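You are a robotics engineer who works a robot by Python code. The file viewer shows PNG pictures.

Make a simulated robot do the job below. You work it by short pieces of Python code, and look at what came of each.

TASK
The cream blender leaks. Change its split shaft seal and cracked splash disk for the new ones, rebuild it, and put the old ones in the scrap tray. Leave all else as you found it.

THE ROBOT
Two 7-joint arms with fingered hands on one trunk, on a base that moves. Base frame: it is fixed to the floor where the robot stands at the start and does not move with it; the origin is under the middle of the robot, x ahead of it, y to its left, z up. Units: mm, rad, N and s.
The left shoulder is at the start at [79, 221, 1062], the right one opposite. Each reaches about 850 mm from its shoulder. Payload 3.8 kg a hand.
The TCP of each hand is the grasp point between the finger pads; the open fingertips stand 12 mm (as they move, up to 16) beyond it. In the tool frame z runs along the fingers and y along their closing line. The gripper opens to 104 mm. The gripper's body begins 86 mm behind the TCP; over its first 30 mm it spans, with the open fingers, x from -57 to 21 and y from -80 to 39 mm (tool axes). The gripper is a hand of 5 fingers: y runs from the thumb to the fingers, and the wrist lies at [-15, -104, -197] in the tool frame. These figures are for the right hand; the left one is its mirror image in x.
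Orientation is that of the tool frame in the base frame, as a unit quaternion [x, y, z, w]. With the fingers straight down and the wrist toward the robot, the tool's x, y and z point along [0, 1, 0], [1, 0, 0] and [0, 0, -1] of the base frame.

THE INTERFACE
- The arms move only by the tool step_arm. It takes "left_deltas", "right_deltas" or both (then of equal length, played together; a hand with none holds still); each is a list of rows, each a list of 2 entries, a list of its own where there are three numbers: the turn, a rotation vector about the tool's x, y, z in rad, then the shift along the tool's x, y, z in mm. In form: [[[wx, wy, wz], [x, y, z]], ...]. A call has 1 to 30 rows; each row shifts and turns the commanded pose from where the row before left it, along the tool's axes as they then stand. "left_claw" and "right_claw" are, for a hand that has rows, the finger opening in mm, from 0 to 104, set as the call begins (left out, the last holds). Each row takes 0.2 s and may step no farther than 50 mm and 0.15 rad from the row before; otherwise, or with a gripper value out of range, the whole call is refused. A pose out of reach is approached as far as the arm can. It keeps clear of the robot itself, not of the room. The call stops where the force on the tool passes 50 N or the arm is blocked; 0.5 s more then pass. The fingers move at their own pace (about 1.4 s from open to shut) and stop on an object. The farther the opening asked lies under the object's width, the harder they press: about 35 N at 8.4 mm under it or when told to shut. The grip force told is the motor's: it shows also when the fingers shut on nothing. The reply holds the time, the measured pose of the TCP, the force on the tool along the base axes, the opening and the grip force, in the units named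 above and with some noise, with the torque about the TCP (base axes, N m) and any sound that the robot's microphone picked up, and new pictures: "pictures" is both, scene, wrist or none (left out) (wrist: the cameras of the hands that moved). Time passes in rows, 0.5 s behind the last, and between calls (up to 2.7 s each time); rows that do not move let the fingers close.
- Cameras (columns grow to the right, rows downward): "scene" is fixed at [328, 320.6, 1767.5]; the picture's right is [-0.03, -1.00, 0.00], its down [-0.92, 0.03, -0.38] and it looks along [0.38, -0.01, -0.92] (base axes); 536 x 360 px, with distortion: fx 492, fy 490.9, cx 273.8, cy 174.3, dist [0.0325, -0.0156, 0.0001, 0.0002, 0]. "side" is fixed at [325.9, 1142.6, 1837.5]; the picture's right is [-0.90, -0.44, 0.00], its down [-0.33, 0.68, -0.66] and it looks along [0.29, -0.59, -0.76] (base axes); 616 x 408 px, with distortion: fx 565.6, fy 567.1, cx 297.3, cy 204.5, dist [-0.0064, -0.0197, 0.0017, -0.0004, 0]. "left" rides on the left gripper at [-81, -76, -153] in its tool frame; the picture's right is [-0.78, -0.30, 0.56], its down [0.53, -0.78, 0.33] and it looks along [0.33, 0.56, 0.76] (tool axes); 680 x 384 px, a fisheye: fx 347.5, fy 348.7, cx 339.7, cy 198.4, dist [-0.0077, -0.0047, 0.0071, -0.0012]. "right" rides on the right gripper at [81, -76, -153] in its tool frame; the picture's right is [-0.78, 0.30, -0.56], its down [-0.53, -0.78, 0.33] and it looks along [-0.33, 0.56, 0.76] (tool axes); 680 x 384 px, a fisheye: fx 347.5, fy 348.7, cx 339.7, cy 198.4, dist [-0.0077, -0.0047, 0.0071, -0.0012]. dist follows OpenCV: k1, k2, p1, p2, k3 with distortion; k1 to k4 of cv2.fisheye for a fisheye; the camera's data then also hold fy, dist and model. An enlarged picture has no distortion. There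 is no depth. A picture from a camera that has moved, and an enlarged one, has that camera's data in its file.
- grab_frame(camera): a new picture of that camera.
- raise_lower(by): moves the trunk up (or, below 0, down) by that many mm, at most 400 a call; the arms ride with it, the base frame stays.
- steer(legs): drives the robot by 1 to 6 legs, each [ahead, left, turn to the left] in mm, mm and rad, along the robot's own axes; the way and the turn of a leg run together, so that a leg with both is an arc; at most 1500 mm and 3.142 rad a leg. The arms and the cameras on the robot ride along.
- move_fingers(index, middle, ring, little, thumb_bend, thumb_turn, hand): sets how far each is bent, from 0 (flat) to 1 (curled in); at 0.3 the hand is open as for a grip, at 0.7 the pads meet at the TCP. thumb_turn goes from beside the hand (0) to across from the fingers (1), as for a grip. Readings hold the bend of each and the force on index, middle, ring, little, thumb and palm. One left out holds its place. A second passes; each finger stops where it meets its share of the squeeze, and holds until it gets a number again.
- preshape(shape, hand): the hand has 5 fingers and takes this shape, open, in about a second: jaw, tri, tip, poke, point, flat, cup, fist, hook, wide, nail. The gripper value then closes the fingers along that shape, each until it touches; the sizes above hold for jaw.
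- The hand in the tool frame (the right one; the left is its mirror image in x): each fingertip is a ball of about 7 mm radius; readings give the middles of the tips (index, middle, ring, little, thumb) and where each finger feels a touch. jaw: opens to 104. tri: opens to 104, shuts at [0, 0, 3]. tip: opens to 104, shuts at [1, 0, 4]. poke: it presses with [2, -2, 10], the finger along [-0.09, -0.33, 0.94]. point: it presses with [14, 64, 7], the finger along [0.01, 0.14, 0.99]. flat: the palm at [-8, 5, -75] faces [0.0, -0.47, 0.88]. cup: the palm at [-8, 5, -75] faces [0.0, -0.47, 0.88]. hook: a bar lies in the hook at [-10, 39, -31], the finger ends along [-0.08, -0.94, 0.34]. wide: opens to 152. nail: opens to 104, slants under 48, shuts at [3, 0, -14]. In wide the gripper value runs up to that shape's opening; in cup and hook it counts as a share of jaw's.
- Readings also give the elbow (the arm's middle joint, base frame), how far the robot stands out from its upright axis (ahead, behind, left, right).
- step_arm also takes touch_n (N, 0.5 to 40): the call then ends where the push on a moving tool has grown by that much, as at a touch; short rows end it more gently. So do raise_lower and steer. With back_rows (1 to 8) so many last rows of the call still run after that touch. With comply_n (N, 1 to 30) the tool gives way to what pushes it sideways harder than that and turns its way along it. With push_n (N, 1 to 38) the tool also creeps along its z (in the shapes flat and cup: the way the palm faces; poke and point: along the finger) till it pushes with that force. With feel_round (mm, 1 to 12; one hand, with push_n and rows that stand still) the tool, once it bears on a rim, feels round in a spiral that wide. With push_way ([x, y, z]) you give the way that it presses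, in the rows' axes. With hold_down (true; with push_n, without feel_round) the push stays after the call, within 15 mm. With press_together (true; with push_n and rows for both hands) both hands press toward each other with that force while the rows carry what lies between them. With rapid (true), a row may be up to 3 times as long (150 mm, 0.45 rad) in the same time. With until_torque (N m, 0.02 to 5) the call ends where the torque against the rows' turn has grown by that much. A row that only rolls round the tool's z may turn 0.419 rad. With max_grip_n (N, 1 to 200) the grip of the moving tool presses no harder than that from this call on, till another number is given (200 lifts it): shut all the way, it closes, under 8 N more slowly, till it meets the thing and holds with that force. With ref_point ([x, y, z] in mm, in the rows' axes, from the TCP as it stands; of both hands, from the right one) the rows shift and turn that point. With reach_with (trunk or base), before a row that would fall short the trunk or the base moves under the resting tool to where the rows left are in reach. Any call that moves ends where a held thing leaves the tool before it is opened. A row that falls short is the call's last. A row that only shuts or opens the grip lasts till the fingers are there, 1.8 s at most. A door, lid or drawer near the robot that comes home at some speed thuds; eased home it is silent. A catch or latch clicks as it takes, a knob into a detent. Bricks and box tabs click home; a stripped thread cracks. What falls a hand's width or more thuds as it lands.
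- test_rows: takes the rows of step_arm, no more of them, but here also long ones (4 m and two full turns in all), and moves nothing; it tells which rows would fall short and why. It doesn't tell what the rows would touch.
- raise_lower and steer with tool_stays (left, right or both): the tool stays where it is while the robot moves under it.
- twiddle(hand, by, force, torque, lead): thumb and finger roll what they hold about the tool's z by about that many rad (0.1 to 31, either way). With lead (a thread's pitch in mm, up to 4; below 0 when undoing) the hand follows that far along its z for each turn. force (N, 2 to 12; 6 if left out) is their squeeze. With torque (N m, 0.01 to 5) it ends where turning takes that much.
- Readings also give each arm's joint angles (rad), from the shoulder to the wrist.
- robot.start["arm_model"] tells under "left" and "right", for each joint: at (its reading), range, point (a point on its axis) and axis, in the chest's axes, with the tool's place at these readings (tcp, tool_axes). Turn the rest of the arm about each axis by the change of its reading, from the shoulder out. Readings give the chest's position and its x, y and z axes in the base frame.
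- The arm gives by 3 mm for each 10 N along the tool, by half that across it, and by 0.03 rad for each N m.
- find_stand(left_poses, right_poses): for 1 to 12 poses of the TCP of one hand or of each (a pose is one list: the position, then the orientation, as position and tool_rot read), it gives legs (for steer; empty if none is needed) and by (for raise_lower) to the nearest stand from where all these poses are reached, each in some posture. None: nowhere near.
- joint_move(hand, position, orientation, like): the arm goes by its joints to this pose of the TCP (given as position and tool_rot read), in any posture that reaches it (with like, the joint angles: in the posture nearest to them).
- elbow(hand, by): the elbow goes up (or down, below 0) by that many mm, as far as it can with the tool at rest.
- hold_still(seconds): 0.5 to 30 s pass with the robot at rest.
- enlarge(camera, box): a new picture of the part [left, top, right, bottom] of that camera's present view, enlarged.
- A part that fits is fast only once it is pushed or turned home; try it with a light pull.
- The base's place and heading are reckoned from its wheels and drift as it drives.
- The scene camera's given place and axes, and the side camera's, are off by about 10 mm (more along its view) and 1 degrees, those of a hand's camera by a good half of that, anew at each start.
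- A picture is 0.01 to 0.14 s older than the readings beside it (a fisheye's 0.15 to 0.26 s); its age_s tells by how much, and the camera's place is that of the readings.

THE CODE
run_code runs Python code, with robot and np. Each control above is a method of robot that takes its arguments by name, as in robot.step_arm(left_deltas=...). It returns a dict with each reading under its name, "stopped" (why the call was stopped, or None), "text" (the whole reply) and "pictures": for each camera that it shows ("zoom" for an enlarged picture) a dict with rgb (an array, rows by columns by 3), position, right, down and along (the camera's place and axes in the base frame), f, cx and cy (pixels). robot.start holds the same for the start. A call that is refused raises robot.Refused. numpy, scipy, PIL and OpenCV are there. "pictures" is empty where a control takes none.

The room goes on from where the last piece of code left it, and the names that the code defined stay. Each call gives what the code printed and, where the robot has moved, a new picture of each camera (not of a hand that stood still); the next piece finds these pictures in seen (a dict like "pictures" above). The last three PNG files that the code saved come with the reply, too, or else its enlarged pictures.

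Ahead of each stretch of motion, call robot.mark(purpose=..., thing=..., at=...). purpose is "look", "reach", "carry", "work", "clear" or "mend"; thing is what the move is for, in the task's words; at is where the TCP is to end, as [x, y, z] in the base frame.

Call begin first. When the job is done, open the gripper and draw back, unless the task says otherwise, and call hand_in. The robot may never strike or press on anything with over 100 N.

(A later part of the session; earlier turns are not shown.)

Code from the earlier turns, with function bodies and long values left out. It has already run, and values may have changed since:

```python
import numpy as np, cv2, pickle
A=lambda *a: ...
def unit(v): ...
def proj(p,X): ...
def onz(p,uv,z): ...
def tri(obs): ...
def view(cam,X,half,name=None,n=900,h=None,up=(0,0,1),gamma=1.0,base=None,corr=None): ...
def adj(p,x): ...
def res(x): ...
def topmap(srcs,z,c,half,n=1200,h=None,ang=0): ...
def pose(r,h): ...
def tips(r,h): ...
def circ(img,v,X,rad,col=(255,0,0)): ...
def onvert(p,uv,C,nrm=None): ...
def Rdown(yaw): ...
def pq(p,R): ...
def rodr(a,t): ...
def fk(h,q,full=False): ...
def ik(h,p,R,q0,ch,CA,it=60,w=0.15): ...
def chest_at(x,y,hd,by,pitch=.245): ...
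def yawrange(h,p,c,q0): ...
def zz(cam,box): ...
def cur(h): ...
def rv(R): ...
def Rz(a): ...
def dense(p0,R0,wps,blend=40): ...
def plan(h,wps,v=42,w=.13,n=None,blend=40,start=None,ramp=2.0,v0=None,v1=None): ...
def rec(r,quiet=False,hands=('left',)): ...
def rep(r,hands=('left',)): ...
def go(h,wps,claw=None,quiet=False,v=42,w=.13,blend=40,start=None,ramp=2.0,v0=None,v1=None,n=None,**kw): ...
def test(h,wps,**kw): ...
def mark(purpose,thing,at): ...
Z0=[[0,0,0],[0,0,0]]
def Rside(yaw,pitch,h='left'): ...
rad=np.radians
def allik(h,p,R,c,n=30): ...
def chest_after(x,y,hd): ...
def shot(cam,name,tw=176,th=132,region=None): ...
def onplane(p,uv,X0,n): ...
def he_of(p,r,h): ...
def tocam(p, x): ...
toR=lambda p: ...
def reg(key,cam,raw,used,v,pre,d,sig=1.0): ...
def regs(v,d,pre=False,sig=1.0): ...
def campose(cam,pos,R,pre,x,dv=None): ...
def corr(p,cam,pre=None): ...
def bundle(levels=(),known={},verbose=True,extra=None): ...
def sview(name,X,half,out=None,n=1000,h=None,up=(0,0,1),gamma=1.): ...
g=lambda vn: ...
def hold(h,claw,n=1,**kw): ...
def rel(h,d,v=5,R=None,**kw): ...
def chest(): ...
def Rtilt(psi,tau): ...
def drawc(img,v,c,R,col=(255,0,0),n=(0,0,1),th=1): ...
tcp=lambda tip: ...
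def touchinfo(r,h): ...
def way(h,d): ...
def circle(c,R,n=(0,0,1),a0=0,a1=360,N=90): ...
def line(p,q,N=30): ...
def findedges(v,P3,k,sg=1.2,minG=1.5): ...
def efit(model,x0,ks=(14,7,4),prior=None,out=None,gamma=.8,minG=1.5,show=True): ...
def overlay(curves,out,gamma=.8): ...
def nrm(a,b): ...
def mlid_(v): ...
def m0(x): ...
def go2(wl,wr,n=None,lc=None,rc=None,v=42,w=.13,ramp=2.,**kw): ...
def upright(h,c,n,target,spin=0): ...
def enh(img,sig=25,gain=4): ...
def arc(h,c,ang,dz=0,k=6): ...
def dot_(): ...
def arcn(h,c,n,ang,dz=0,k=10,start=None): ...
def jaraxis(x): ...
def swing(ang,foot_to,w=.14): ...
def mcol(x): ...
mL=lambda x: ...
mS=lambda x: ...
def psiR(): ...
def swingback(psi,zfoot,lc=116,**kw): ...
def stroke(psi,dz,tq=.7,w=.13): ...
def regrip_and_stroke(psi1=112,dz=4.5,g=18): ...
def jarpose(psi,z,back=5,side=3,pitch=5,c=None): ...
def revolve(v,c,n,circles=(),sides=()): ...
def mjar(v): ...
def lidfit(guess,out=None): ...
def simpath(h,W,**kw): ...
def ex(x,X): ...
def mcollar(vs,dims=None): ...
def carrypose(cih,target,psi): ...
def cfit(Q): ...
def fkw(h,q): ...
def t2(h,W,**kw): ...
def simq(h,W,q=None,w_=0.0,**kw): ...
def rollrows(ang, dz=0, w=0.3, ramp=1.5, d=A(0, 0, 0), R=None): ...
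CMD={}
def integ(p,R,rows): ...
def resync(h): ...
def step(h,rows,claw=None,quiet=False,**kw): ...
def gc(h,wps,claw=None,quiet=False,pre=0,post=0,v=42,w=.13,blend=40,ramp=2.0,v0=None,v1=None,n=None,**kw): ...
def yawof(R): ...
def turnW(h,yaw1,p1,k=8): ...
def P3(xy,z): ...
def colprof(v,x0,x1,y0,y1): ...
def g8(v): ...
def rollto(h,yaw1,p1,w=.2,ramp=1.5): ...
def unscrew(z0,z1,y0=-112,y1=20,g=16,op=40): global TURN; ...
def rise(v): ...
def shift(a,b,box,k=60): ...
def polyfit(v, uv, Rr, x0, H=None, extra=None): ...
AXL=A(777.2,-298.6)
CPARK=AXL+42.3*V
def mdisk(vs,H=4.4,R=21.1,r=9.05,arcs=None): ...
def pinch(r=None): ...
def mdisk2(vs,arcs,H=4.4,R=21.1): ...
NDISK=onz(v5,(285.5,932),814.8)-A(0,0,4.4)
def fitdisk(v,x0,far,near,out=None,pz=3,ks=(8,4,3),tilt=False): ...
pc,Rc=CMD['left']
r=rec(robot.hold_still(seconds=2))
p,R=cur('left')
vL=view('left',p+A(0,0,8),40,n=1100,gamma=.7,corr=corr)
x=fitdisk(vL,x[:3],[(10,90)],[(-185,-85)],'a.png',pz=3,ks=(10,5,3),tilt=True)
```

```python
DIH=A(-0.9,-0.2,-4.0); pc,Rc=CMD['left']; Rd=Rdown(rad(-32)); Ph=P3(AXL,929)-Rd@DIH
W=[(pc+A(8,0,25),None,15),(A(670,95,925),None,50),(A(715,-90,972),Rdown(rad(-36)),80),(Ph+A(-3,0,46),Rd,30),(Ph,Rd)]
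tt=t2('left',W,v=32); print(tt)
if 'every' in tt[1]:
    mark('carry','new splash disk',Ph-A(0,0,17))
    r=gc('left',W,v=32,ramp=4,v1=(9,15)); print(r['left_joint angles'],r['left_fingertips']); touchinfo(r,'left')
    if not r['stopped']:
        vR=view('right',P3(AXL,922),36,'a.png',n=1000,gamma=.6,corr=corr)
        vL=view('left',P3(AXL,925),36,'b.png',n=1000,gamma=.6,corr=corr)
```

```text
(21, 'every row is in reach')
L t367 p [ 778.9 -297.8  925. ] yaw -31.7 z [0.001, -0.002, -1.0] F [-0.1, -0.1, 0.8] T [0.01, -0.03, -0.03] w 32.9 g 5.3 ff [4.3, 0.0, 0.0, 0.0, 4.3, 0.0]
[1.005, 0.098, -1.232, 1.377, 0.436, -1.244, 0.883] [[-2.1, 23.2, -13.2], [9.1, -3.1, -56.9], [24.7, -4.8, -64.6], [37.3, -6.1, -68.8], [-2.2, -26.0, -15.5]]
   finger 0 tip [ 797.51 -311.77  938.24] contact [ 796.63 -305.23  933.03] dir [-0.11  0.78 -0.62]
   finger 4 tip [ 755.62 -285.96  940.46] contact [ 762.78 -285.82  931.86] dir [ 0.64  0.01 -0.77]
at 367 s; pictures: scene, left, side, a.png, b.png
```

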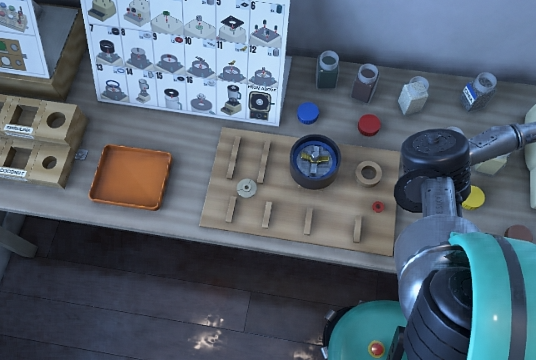

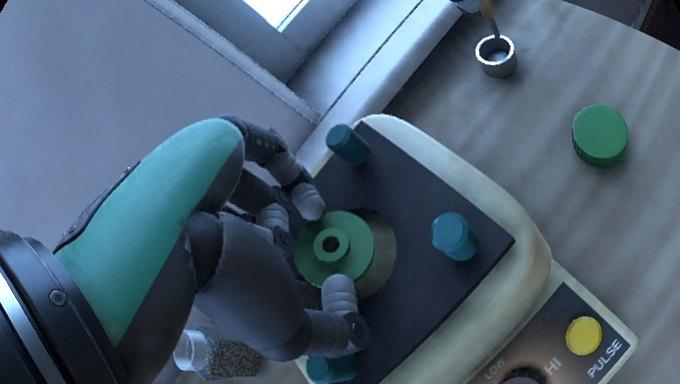

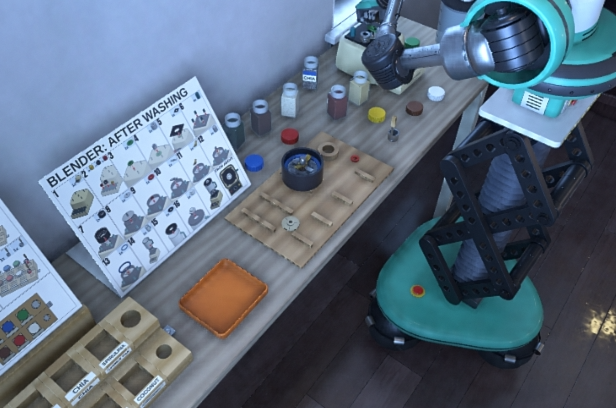

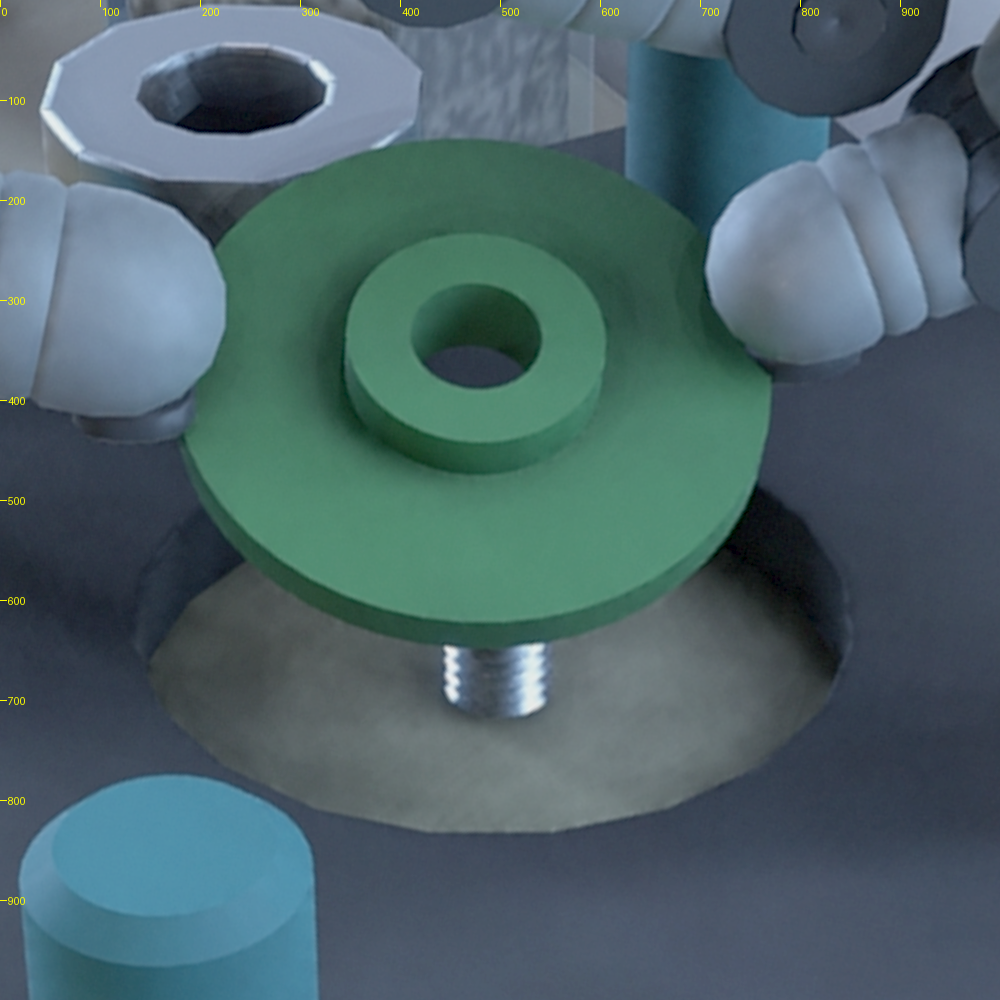

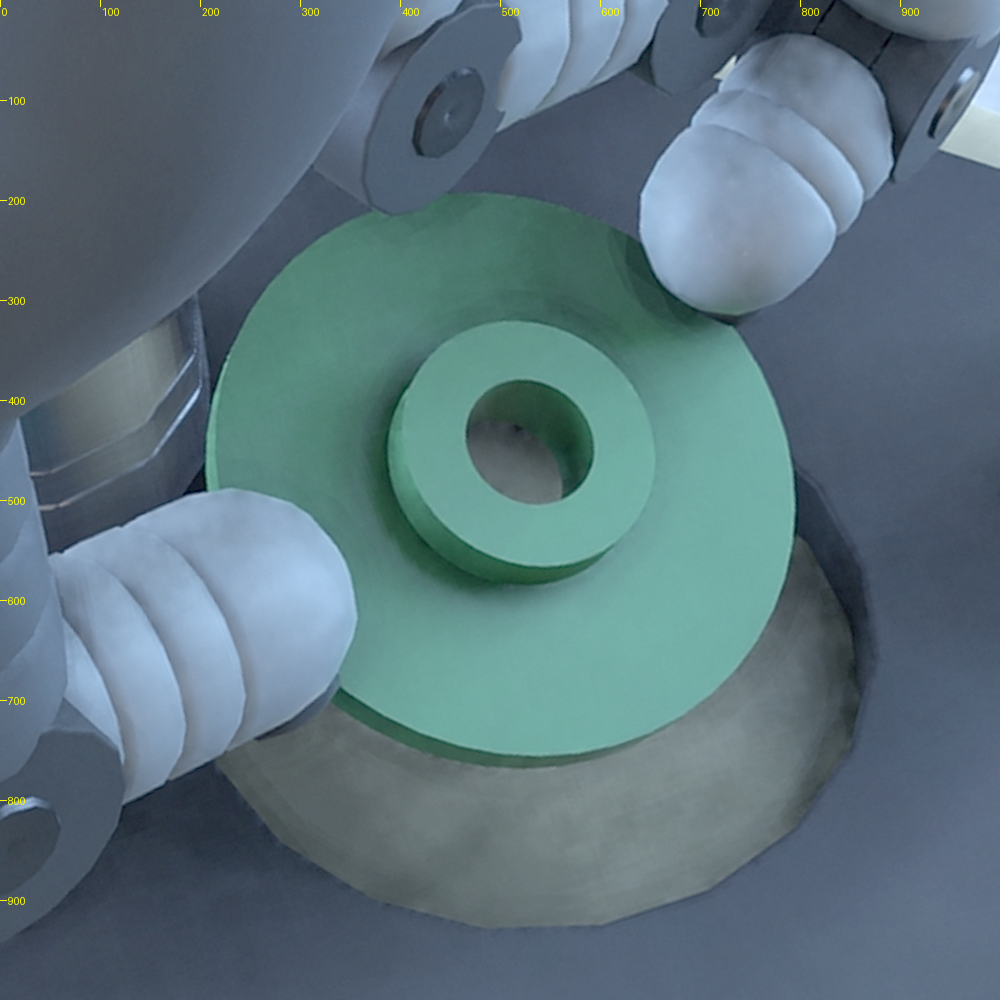

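```python
def shifted(v,d):
    w=dict(v); w['position']=v['position']+A(d); return w
hl=A([(220,765),(283,843),(385,903),(490,927),(600,925),(708,889),(798,828),(852,748),(878,655),(860,560),(800,470)])
hr=A([(135,620),(150,690),(215,762),(320,808),(430,832),(555,832),(680,803),(775,757),(835,690),(853,615),(825,540),(760,483),(185,520)])
cL,rL=cfit(onz(vL,hl,911)); cR,rR=cfit(onz(vR,hr,911)); print(cL,rL,cR,rR)
print('shaft foot R',onz(vR,(497,718),904)[:2]+4*unit(AXL-vR['position'][:2]))
vL2=shifted(vL,P3(AXL-cL,0)); vR2=shifted(vR,P3(AXL-cR,0))
H,e=tri([(vL2,(530,442)),(vR2,(477,336))]); print(H,e)
p,R=cur('left'); n0=unit(A(0,0,1)-np.tan(rad(23))*R[:,0])
def m(x):
    n=nrm(x[3],x[4]); out=[]
    for v,far in ((vL2,[(-140,-50),(25,95)]),(vR2,[(20,100),(-190,-70)])):
        out+=[(v,circle(x[:3]+n*4.4,4.6,n,N=50))]+[(v,circle(x[:3],21.1,n,a0=a,a1=b,N=int(abs(b-a)/3)+3)) for a,b in far]
    return out
x=efit(m,np.r_[H-4.4*n0,n0[:2]/n0[2]],ks=(10,6,3),out='a.png')
n=nrm(x[3],x[4]); B=x[:3]-3.5*n; print('bottom opening',B,'tilt',np.degrees(np.arccos(n[2])),R.T@n,'in tool',R.T@(B-p))
```

```text
[ 776.71 -301.16] 26.145817954380554 [ 777.99 -296.99] 26.528295790941975
shaft foot R [ 778.18 -297.12]
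[ 775.46 -298.72  935.37] [0.13 0.13]
fit [ 776.29 -297.27  931.52   -0.21   -0.36] n 227 med 0.66 inl 0.79
bottom opening [ 776.97 -296.09  928.29] tilt 22.738686273567183 [-0.39  0.01 -0.92] in tool [ 0.43 -2.53 -3.3 ]
at 367 s; pictures: a.png
```

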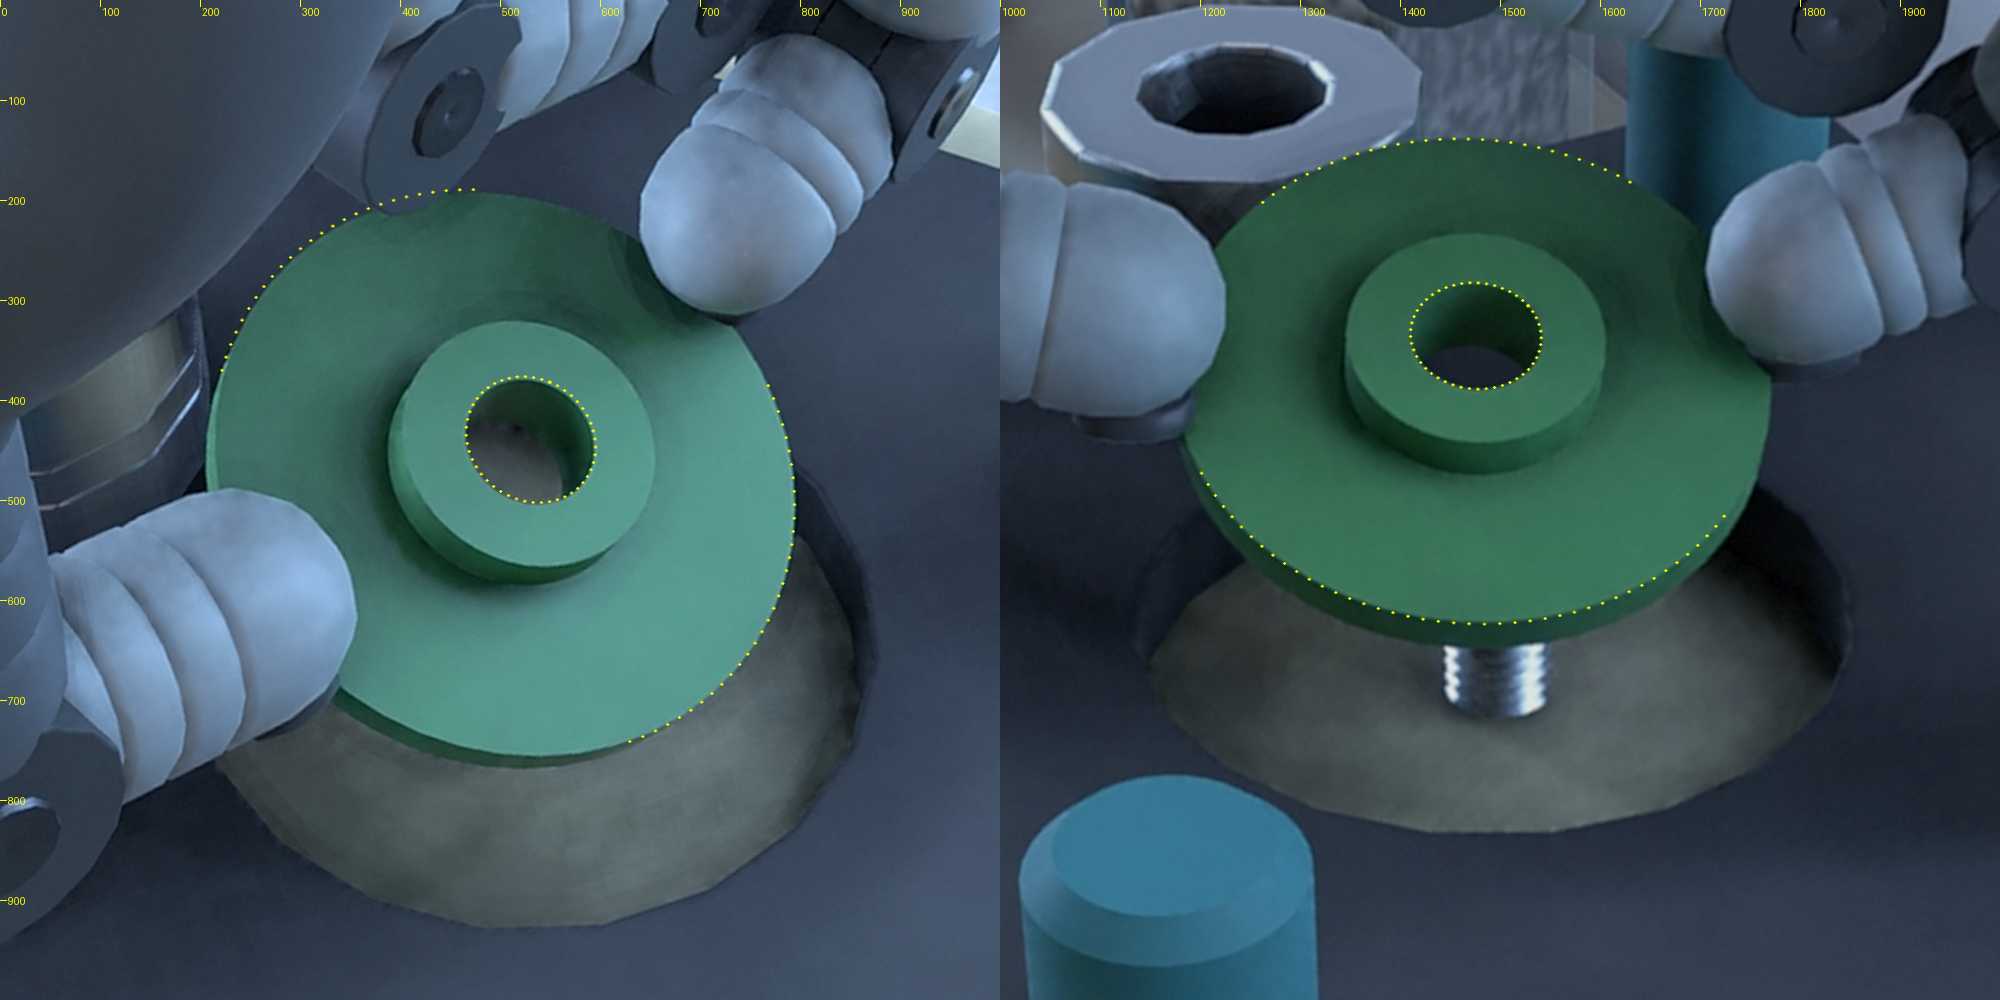

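```python
pc,Rc=CMD['left']; d=A(.5,-2.0,0)
r=gc('left',[(pc+d+A(0,0,-2),None,1),(pc+d+A(0,0,-24),None)],v=2,ramp=1,touch_n=2); touchinfo(r,'left'); print(r['left_fingertips'])
vR=view('right',P3(AXL,918),36,'a.png',n=1000,gamma=.6,corr=corr)
vL=view('left',P3(AXL,918),36,'b.png',n=1000,gamma=.6,corr=corr)
```

```text
L t369 p [ 777.7 -299.7  913.9] yaw -31.7 z [0.001, -0.002, -1.0] F [0.0, 0.4, -0.2] T [0.01, 0.0, 0.02] w 31.9 g 4.6 ff [4.0, 0.0, 0.1, 0.2, 3.9, 0.1]
   stopped: stopped in row 8 (left hand): the force on the tool changed by as much as was asked; the commanded pose now lies on the row's line, as far along as the tool got []
   finger 0 tip [ 795.71 -312.36  928.44] contact [ 794.09 -307.01  922.13] dir [-0.19  0.63 -0.75]
   finger 4 tip [ 755.2  -288.12  927.86] contact [ 760.26 -286.43  920.16] dir [ 0.54  0.18 -0.82]
[[-1.3, 22.0, -14.5], [9.1, -3.1, -56.9], [24.7, -4.8, -64.6], [37.3, -6.1, -68.8], [-2.0, -25.2, -14.0]]
at 369 s; pictures: scene, left, side, a.png, b.png
```

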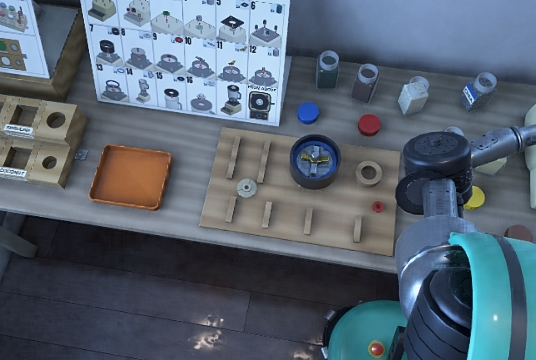

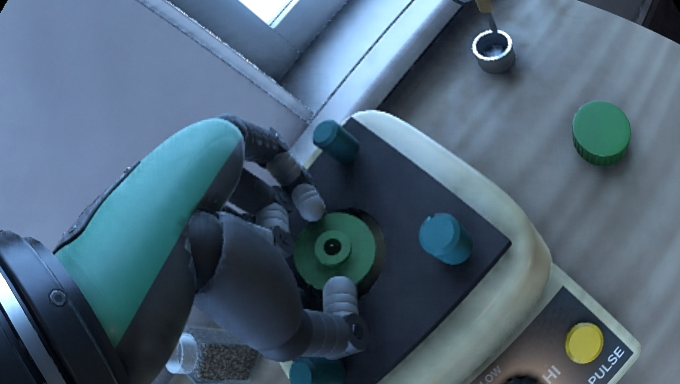

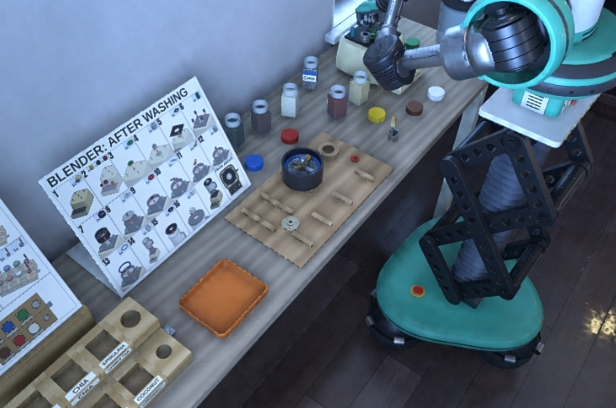

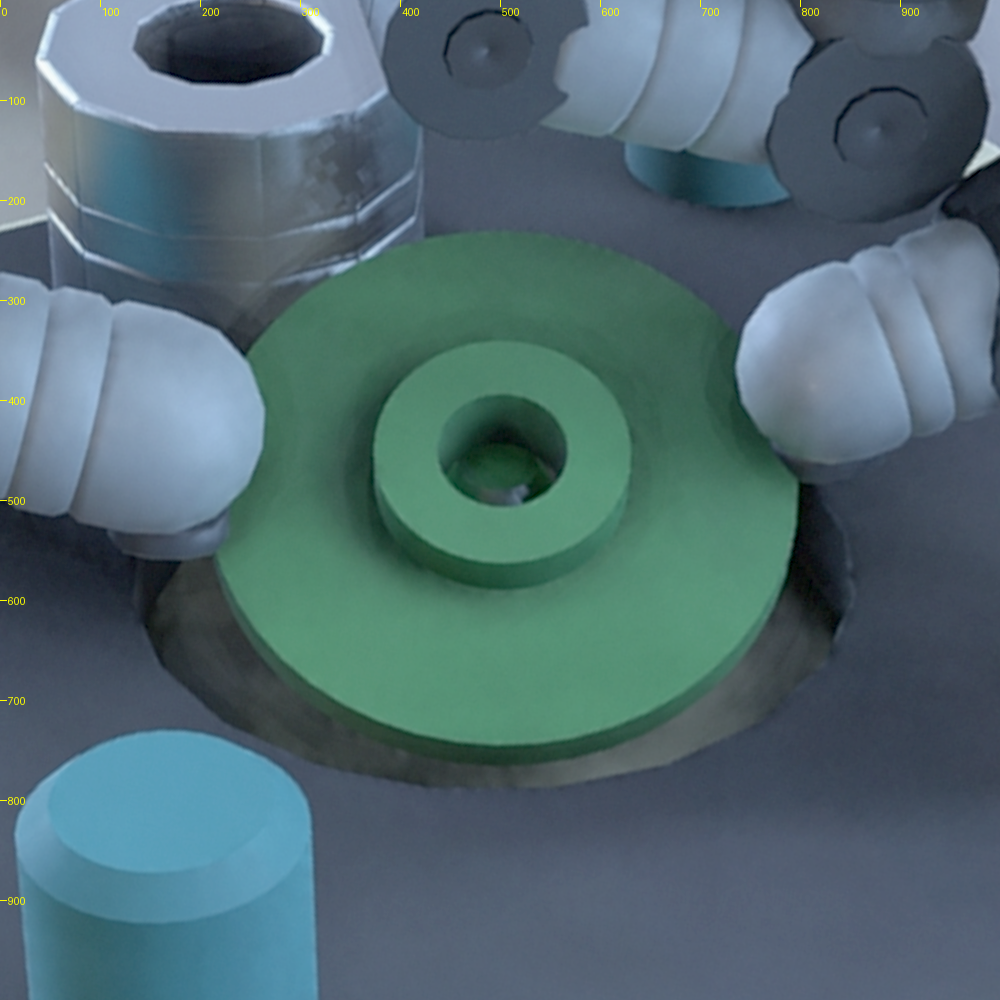

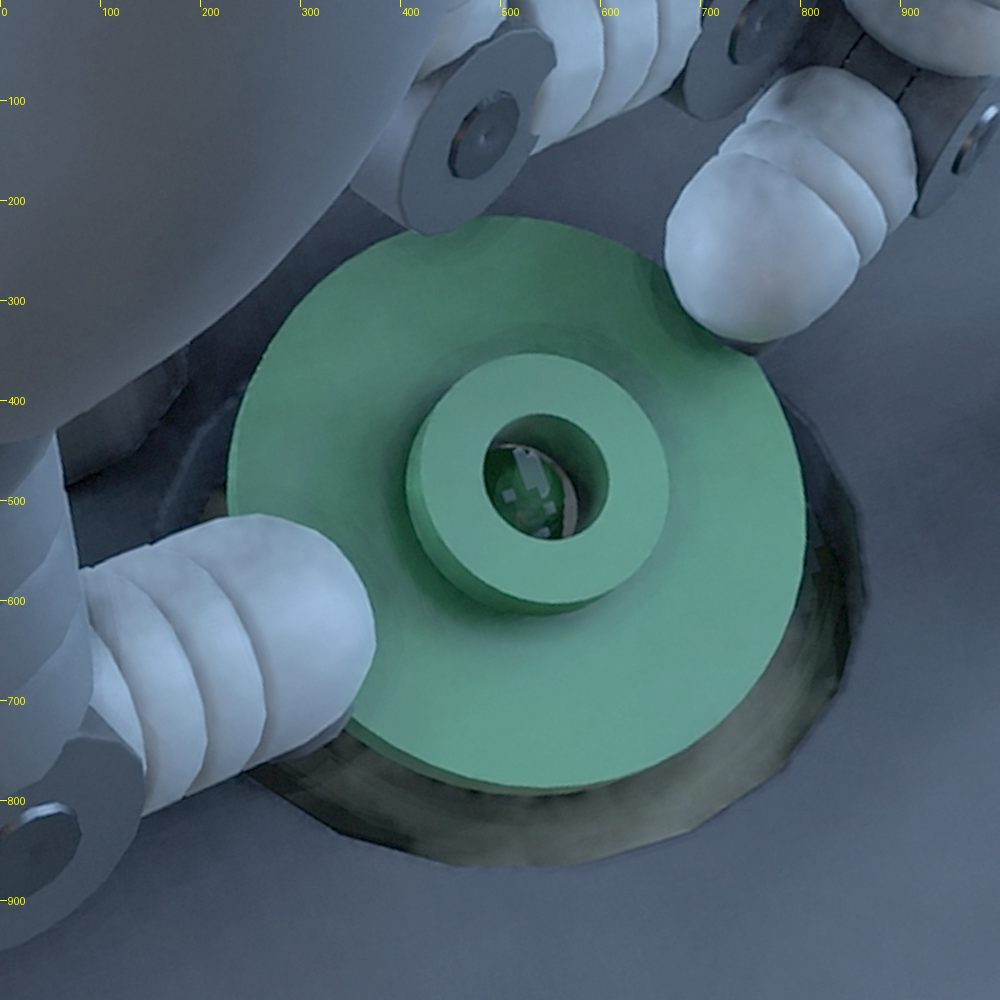

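```python
pc,Rc=CMD['left']; d=Rc[:,0]
r=gc('left',[(pc+2.4*d+A(0,0,-.8),None,.8),(pc+2.6*d+A(0,0,-3),None,1),(pc+1.6*d+A(0,0,-10),None)],v=1.2,ramp=1,touch_n=3); touchinfo(r,'left'); print(r['left_fingertips'])
vR=view('right',P3(AXL,918),36,'a.png',n=1000,gamma=.6,corr=corr)
vL=view('left',P3(AXL,918),36,'b.png',n=1000,gamma=.6,corr=corr)
```

```text
L t372 p [ 779.5 -297.3  905.9] yaw -31.7 z [0.001, -0.002, -1.0] F [-0.3, 0.7, 2.0] T [0.02, 0.01, 0.05] w 32.6 g 4.9 ff [5.5, 0.1, 0.1, 0.0, 6.6, 0.0]
   stopped: stopped in row 11 (left hand): the force on the tool changed by as much as was asked; the commanded pose now lies on the row's line, as far along as the tool got []
   finger 0 tip [ 797.79 -310.84  919.44] contact [ 796.96 -306.68  914.03] dir [-0.12  0.6  -0.79]
   finger 4 tip [ 757.   -285.72  919.86] contact [ 761.86 -283.79  912.56] dir [ 0.54  0.21 -0.81]
[[-1.9, 22.7, -13.5], [9.1, -3.1, -56.9], [24.7, -4.8, -64.6], [37.3, -6.1, -68.8], [-2.0, -25.2, -14.0]]
at 372 s; pictures: scene, left, side, a.png, b.png
```

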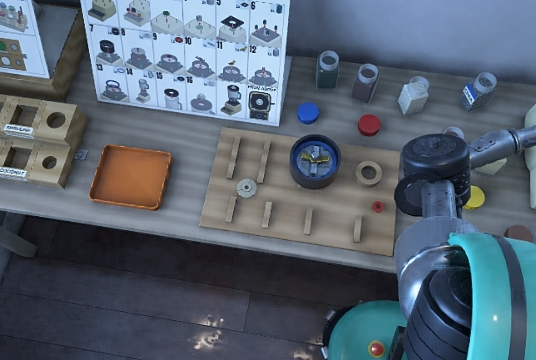

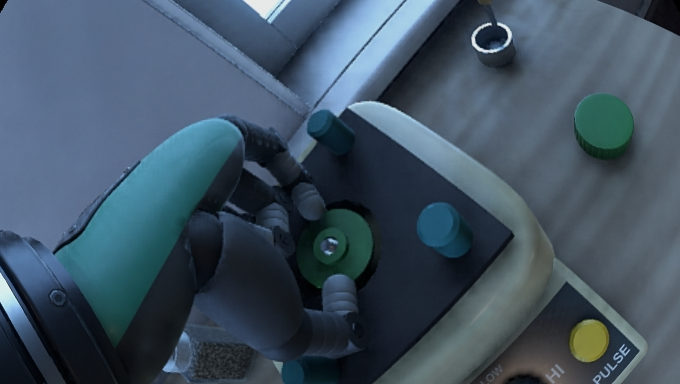

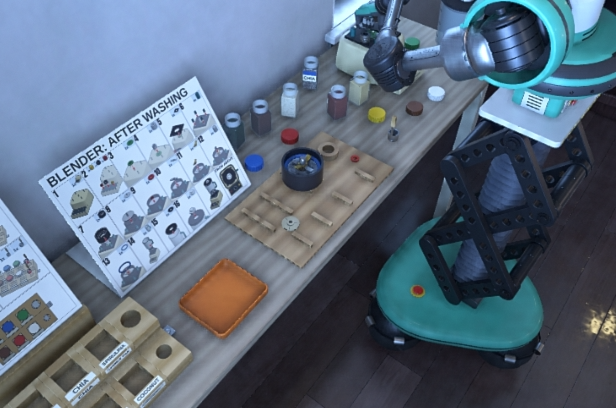

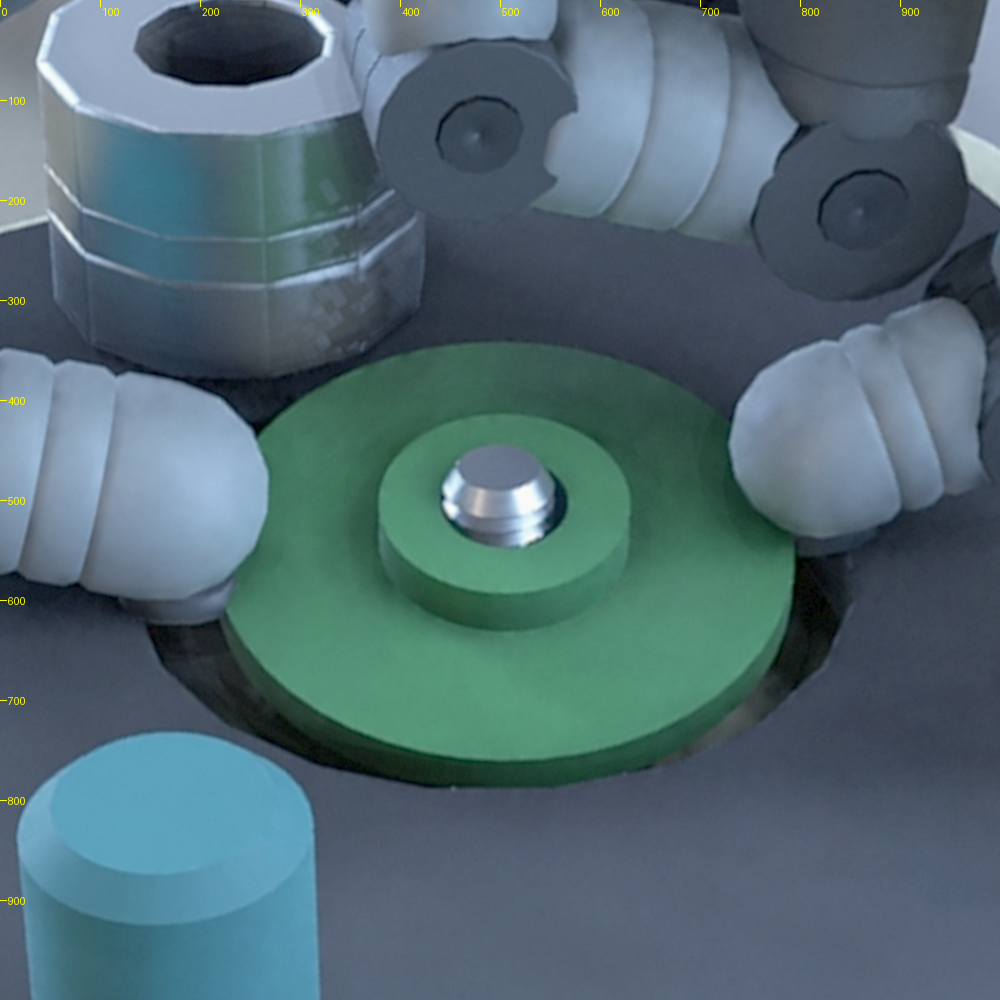

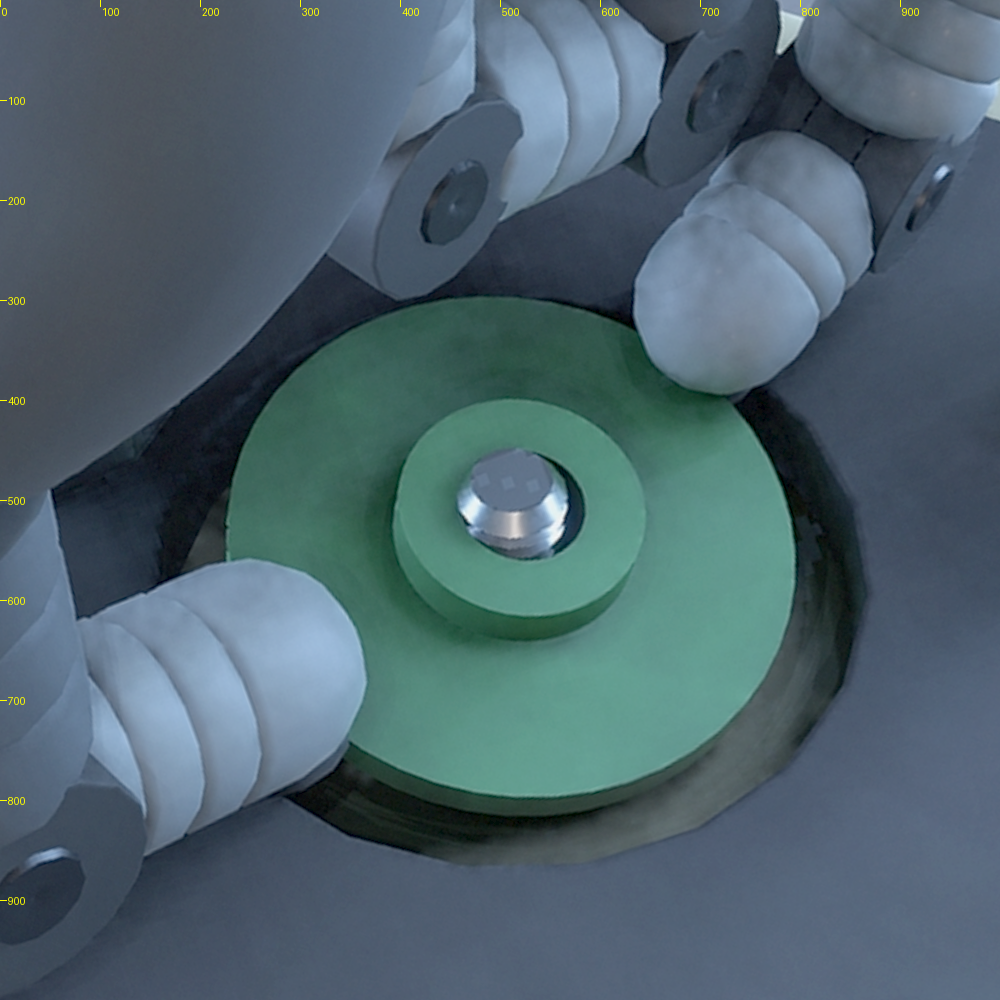

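```python
pc,Rc=CMD['left']
mark('clear','new splash disk',pc+A(0,0,45))
r=step('left',[[[0,0,0],[0,0,-.7]],Z0,Z0],claw=41)
vR=view('right',P3(AXL,912),36,'a.png',n=900,gamma=.6,corr=corr)
Rg=Rdown(rad(-72))
mark('reach','drive coupler',P3(CPARK,926))
r=gc('left',[(pc+A(0,0,42),None,14),(P3(CPARK,962),Rg)],v=14,w=.12,v0=(7,8))
r=rec(robot.preshape(shape='tri',hand='left'))
vL=view('left',P3((CPARK+AXL)/2,920),50,'b.png',n=1100,gamma=.6,corr=corr)
vR=view('right',P3((CPARK+AXL)/2,920),45,'c.png',n=1000,gamma=.6,corr=corr)
```

```text
L t373 p [ 778.7 -298.2  906.1] yaw -31.7 z [0.003, -0.001, -1.0] F [0.7, 0.1, 0.1] T [0.01, -0.01, 0.03] w 42.0 g 0.1 ff [0.2, 0.0, 0.1, 0.1, 0.0, 0.0]
L t376 p [ 786.8 -258.1  963.4] yaw -72.2 z [-0.0, 0.002, -1.0] F [0.1, 0.0, -1.1] T [-0.01, 0.06, -0.01] w 42.0 g 0.1 ff [0.1, 0.1, 0.0, 0.0, 0.0, 0.0]
L t377 p [ 786.7 -258.3  963.4] yaw -72.1 z [-0.0, 0.002, -1.0] F [-1.0, -0.5, 0.0] T [0.03, 0.01, 0.01] w 98.4 g 0.1 ff [0.0, 0.1, 0.1, 0.0, 0.1, 0.1]
at 377 s; pictures: scene, left, side, a.png, b.png, c.png
```

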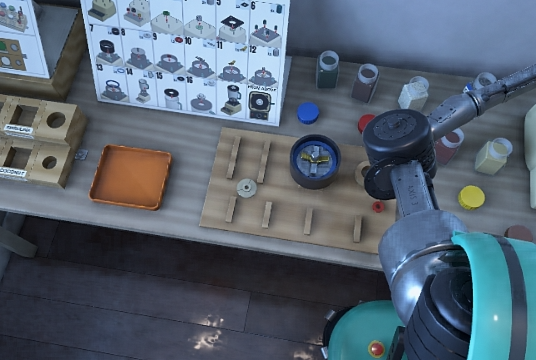

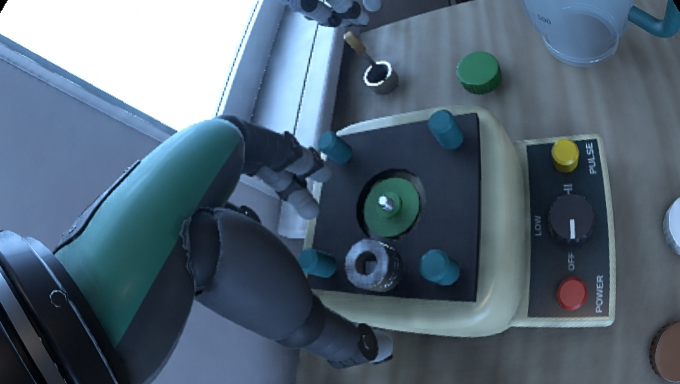

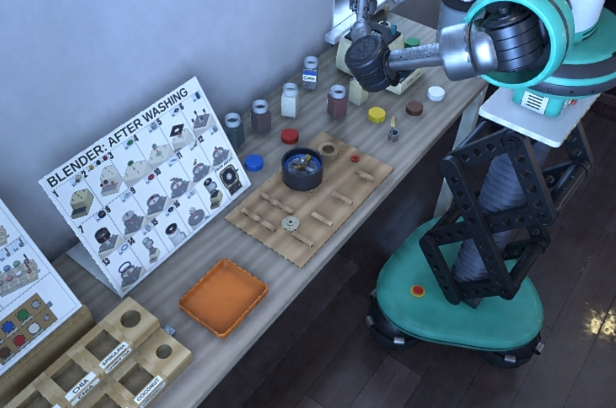

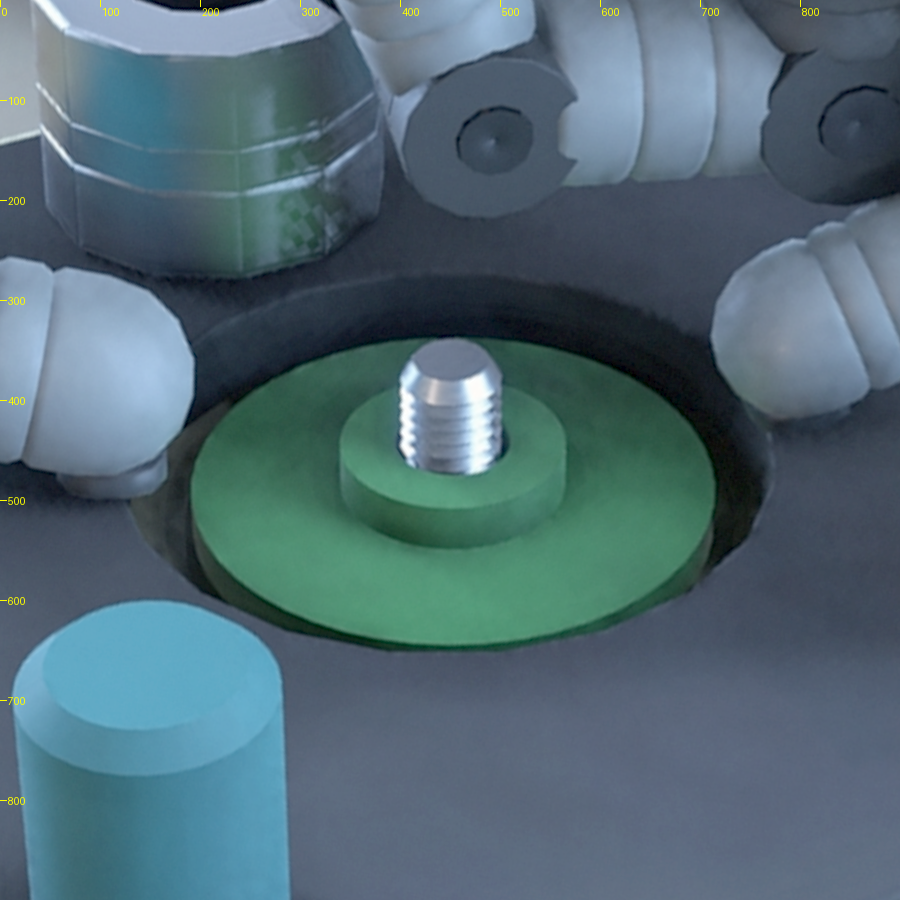

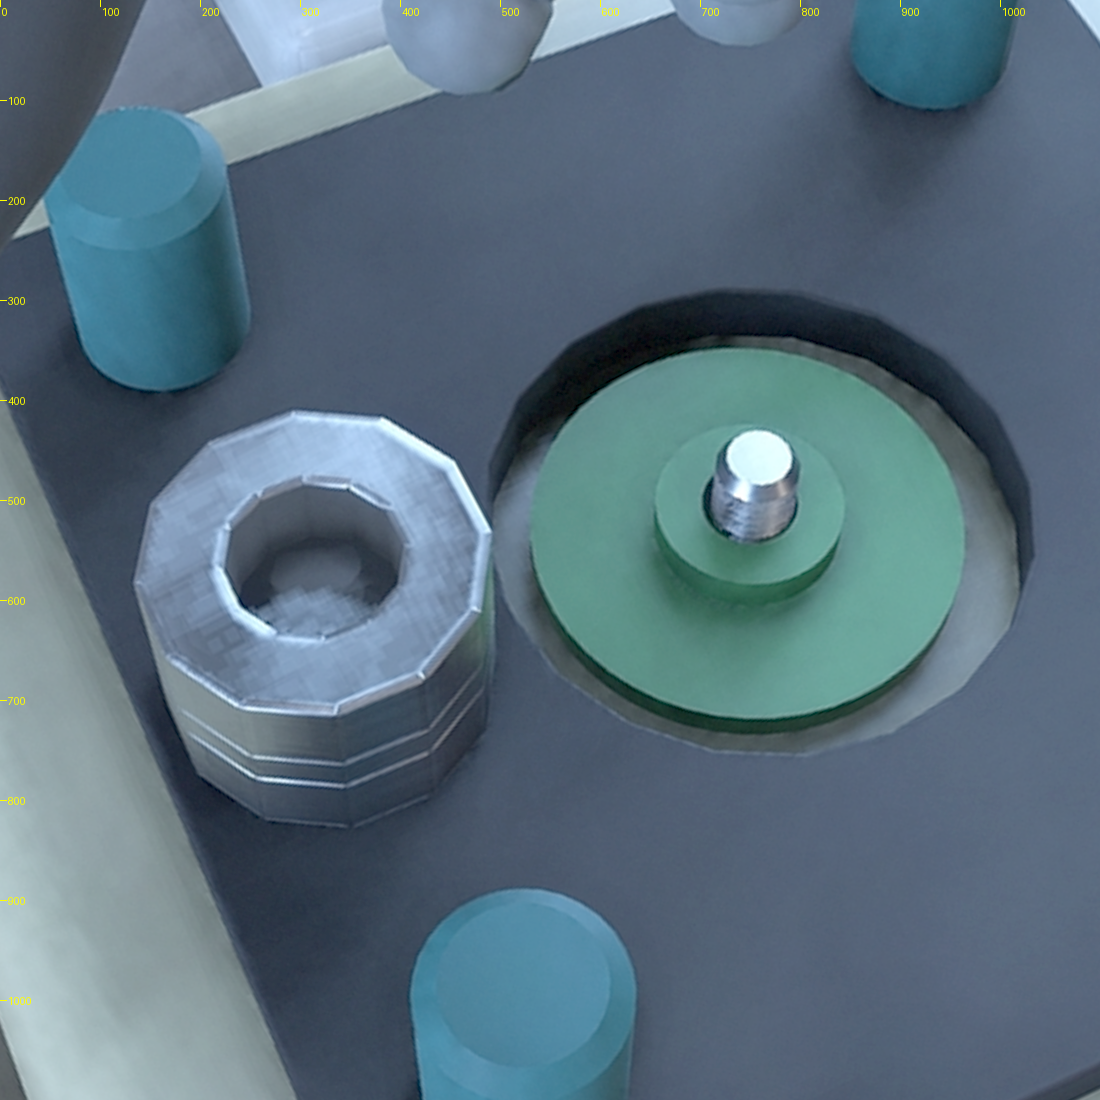

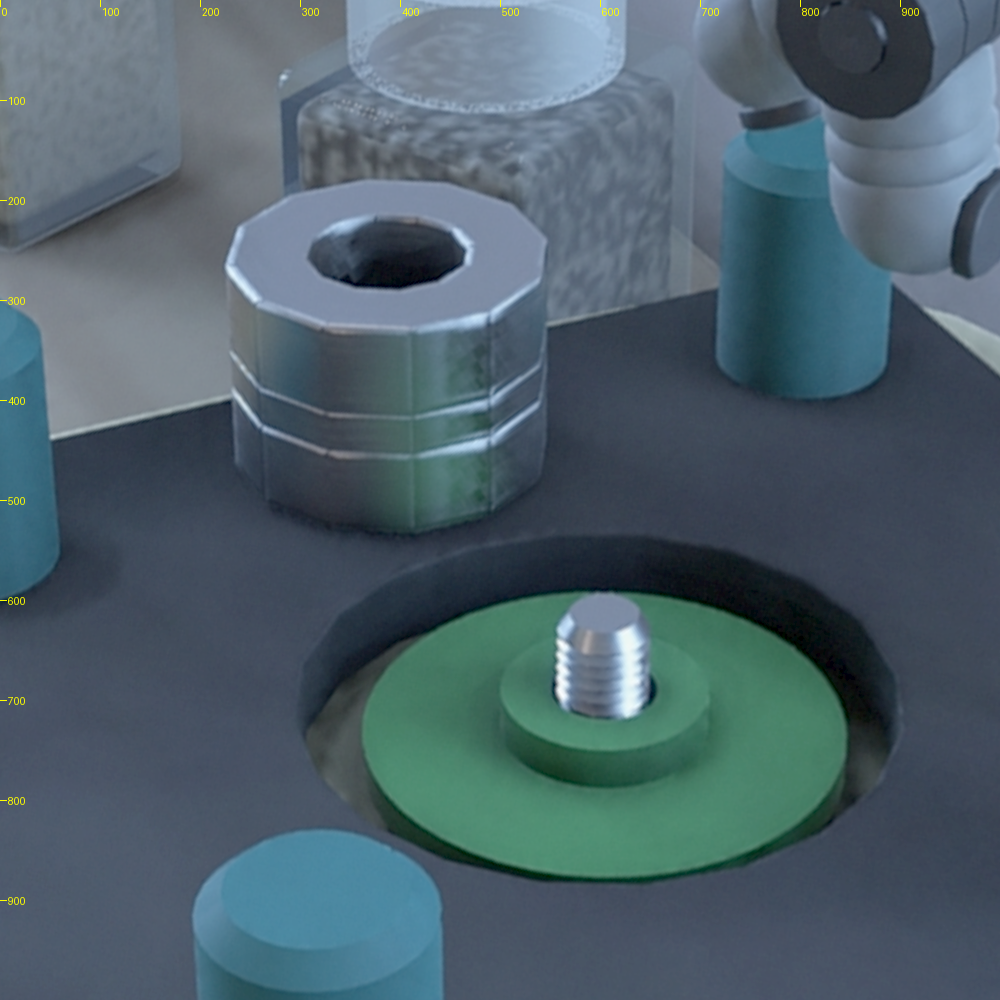

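```python
tl=A([(292,410),(384,417),(455,461),(491,531),(480,610),(424,678),(336,716),(243,709),(167,662),(135,584),(148,507),(208,441)])
for z in (931,932,933,934):
    Q=onz(vL,tl,z); c=Q.mean(0); print(z,c,np.linalg.norm(Q-c,axis=1).mean().round(2),np.degrees(np.arctan2(*(Q-c)[:,1::-1].T)).round(0)[:3])
print('shaft tip',tri([(vL,(758,456)),(vR,(605,611))]),'coupler',tri([(vL,proj(vL,onz(vL,tl,932).mean(0))),(vR,(388,252))]))
print('shaft L',onz(vL,(758,456),921),'R',onz(vR,(605,611),921)); dot_()
```

```text
931 [ 787.94 -257.37  931.  ] 15.4 [-27. -58. -87.]
932 [ 787.39 -257.1   932.  ] 15.32 [-27. -58. -87.]
933 [ 786.85 -256.83  933.  ] 15.23 [-27. -58. -87.]
934 [ 786.3  -256.55  934.  ] 15.15 [-27. -58. -87.]
shaft tip (array([ 777.29, -298.86,  921.17]), array([0.24, 0.24])) coupler (array([ 785.54, -256.22,  934.88]), array([0.26, 0.26]))
shaft L [ 777.63 -299.06  921.  ] R [ 777.13 -298.76  921.  ]
at 377 s; pictures: z.png
```

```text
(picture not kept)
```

```python
CP=A(786.3,-256.5); Pg=P3(CP,927.2)-.6*Rg[:,1]
r=gc('left',[(Pg+A(0,0,16),Rg,4),(Pg,Rg)],claw=42,v=6,v0=(3,5),post=1)
r=step('left',[Z0],claw=0,max_grip_n=14); touchinfo(r,'left'); print(r['left_fingertips'])
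p,R=cur('left')
vL=view('left',P3(CP,925),36,'a.png',n=900,gamma=.6,corr=corr)
```

```text
L t380 p [ 785.  -257.1  928.1] yaw -72.1 z [-0.003, 0.004, -1.0] F [0.6, 0.5, -0.8] T [-0.03, 0.03, 0.03] w 42.8 g 0.1 ff [0.0, 0.0, 0.0, 0.0, 0.0, 0.0]
L t382 p [ 785.1 -257.   928.2] yaw -72.1 z [-0.0, 0.002, -1.0] F [0.5, 0.2, -0.1] T [-0.02, -0.01, -0.02] w 24.2 g 12.4 ff [5.2, 4.1, 0.1, 0.0, 8.8, 0.0]
   finger 0 tip [ 782.53 -276.64  924.46] contact [ 781.85 -270.66  923.87] dir [-0.11  0.99 -0.1 ]
   finger 1 tip [ 798.56 -272.92  924.76] contact [ 795.08 -269.32  925.07] dir [-0.69  0.72  0.06]
   finger 4 tip [ 779.6  -238.07  925.54] contact [ 781.4  -242.32  925.53] dir [ 0.39 -0.92 -0.  ]
[[-8.5, 17.9, 3.7], [7.9, 19.3, 3.4], [25.2, -6.7, -57.9], [35.6, -8.5, -64.5], [0.6, -19.7, 2.7]]
at 382 s; pictures: scene, left, side, a.png
```

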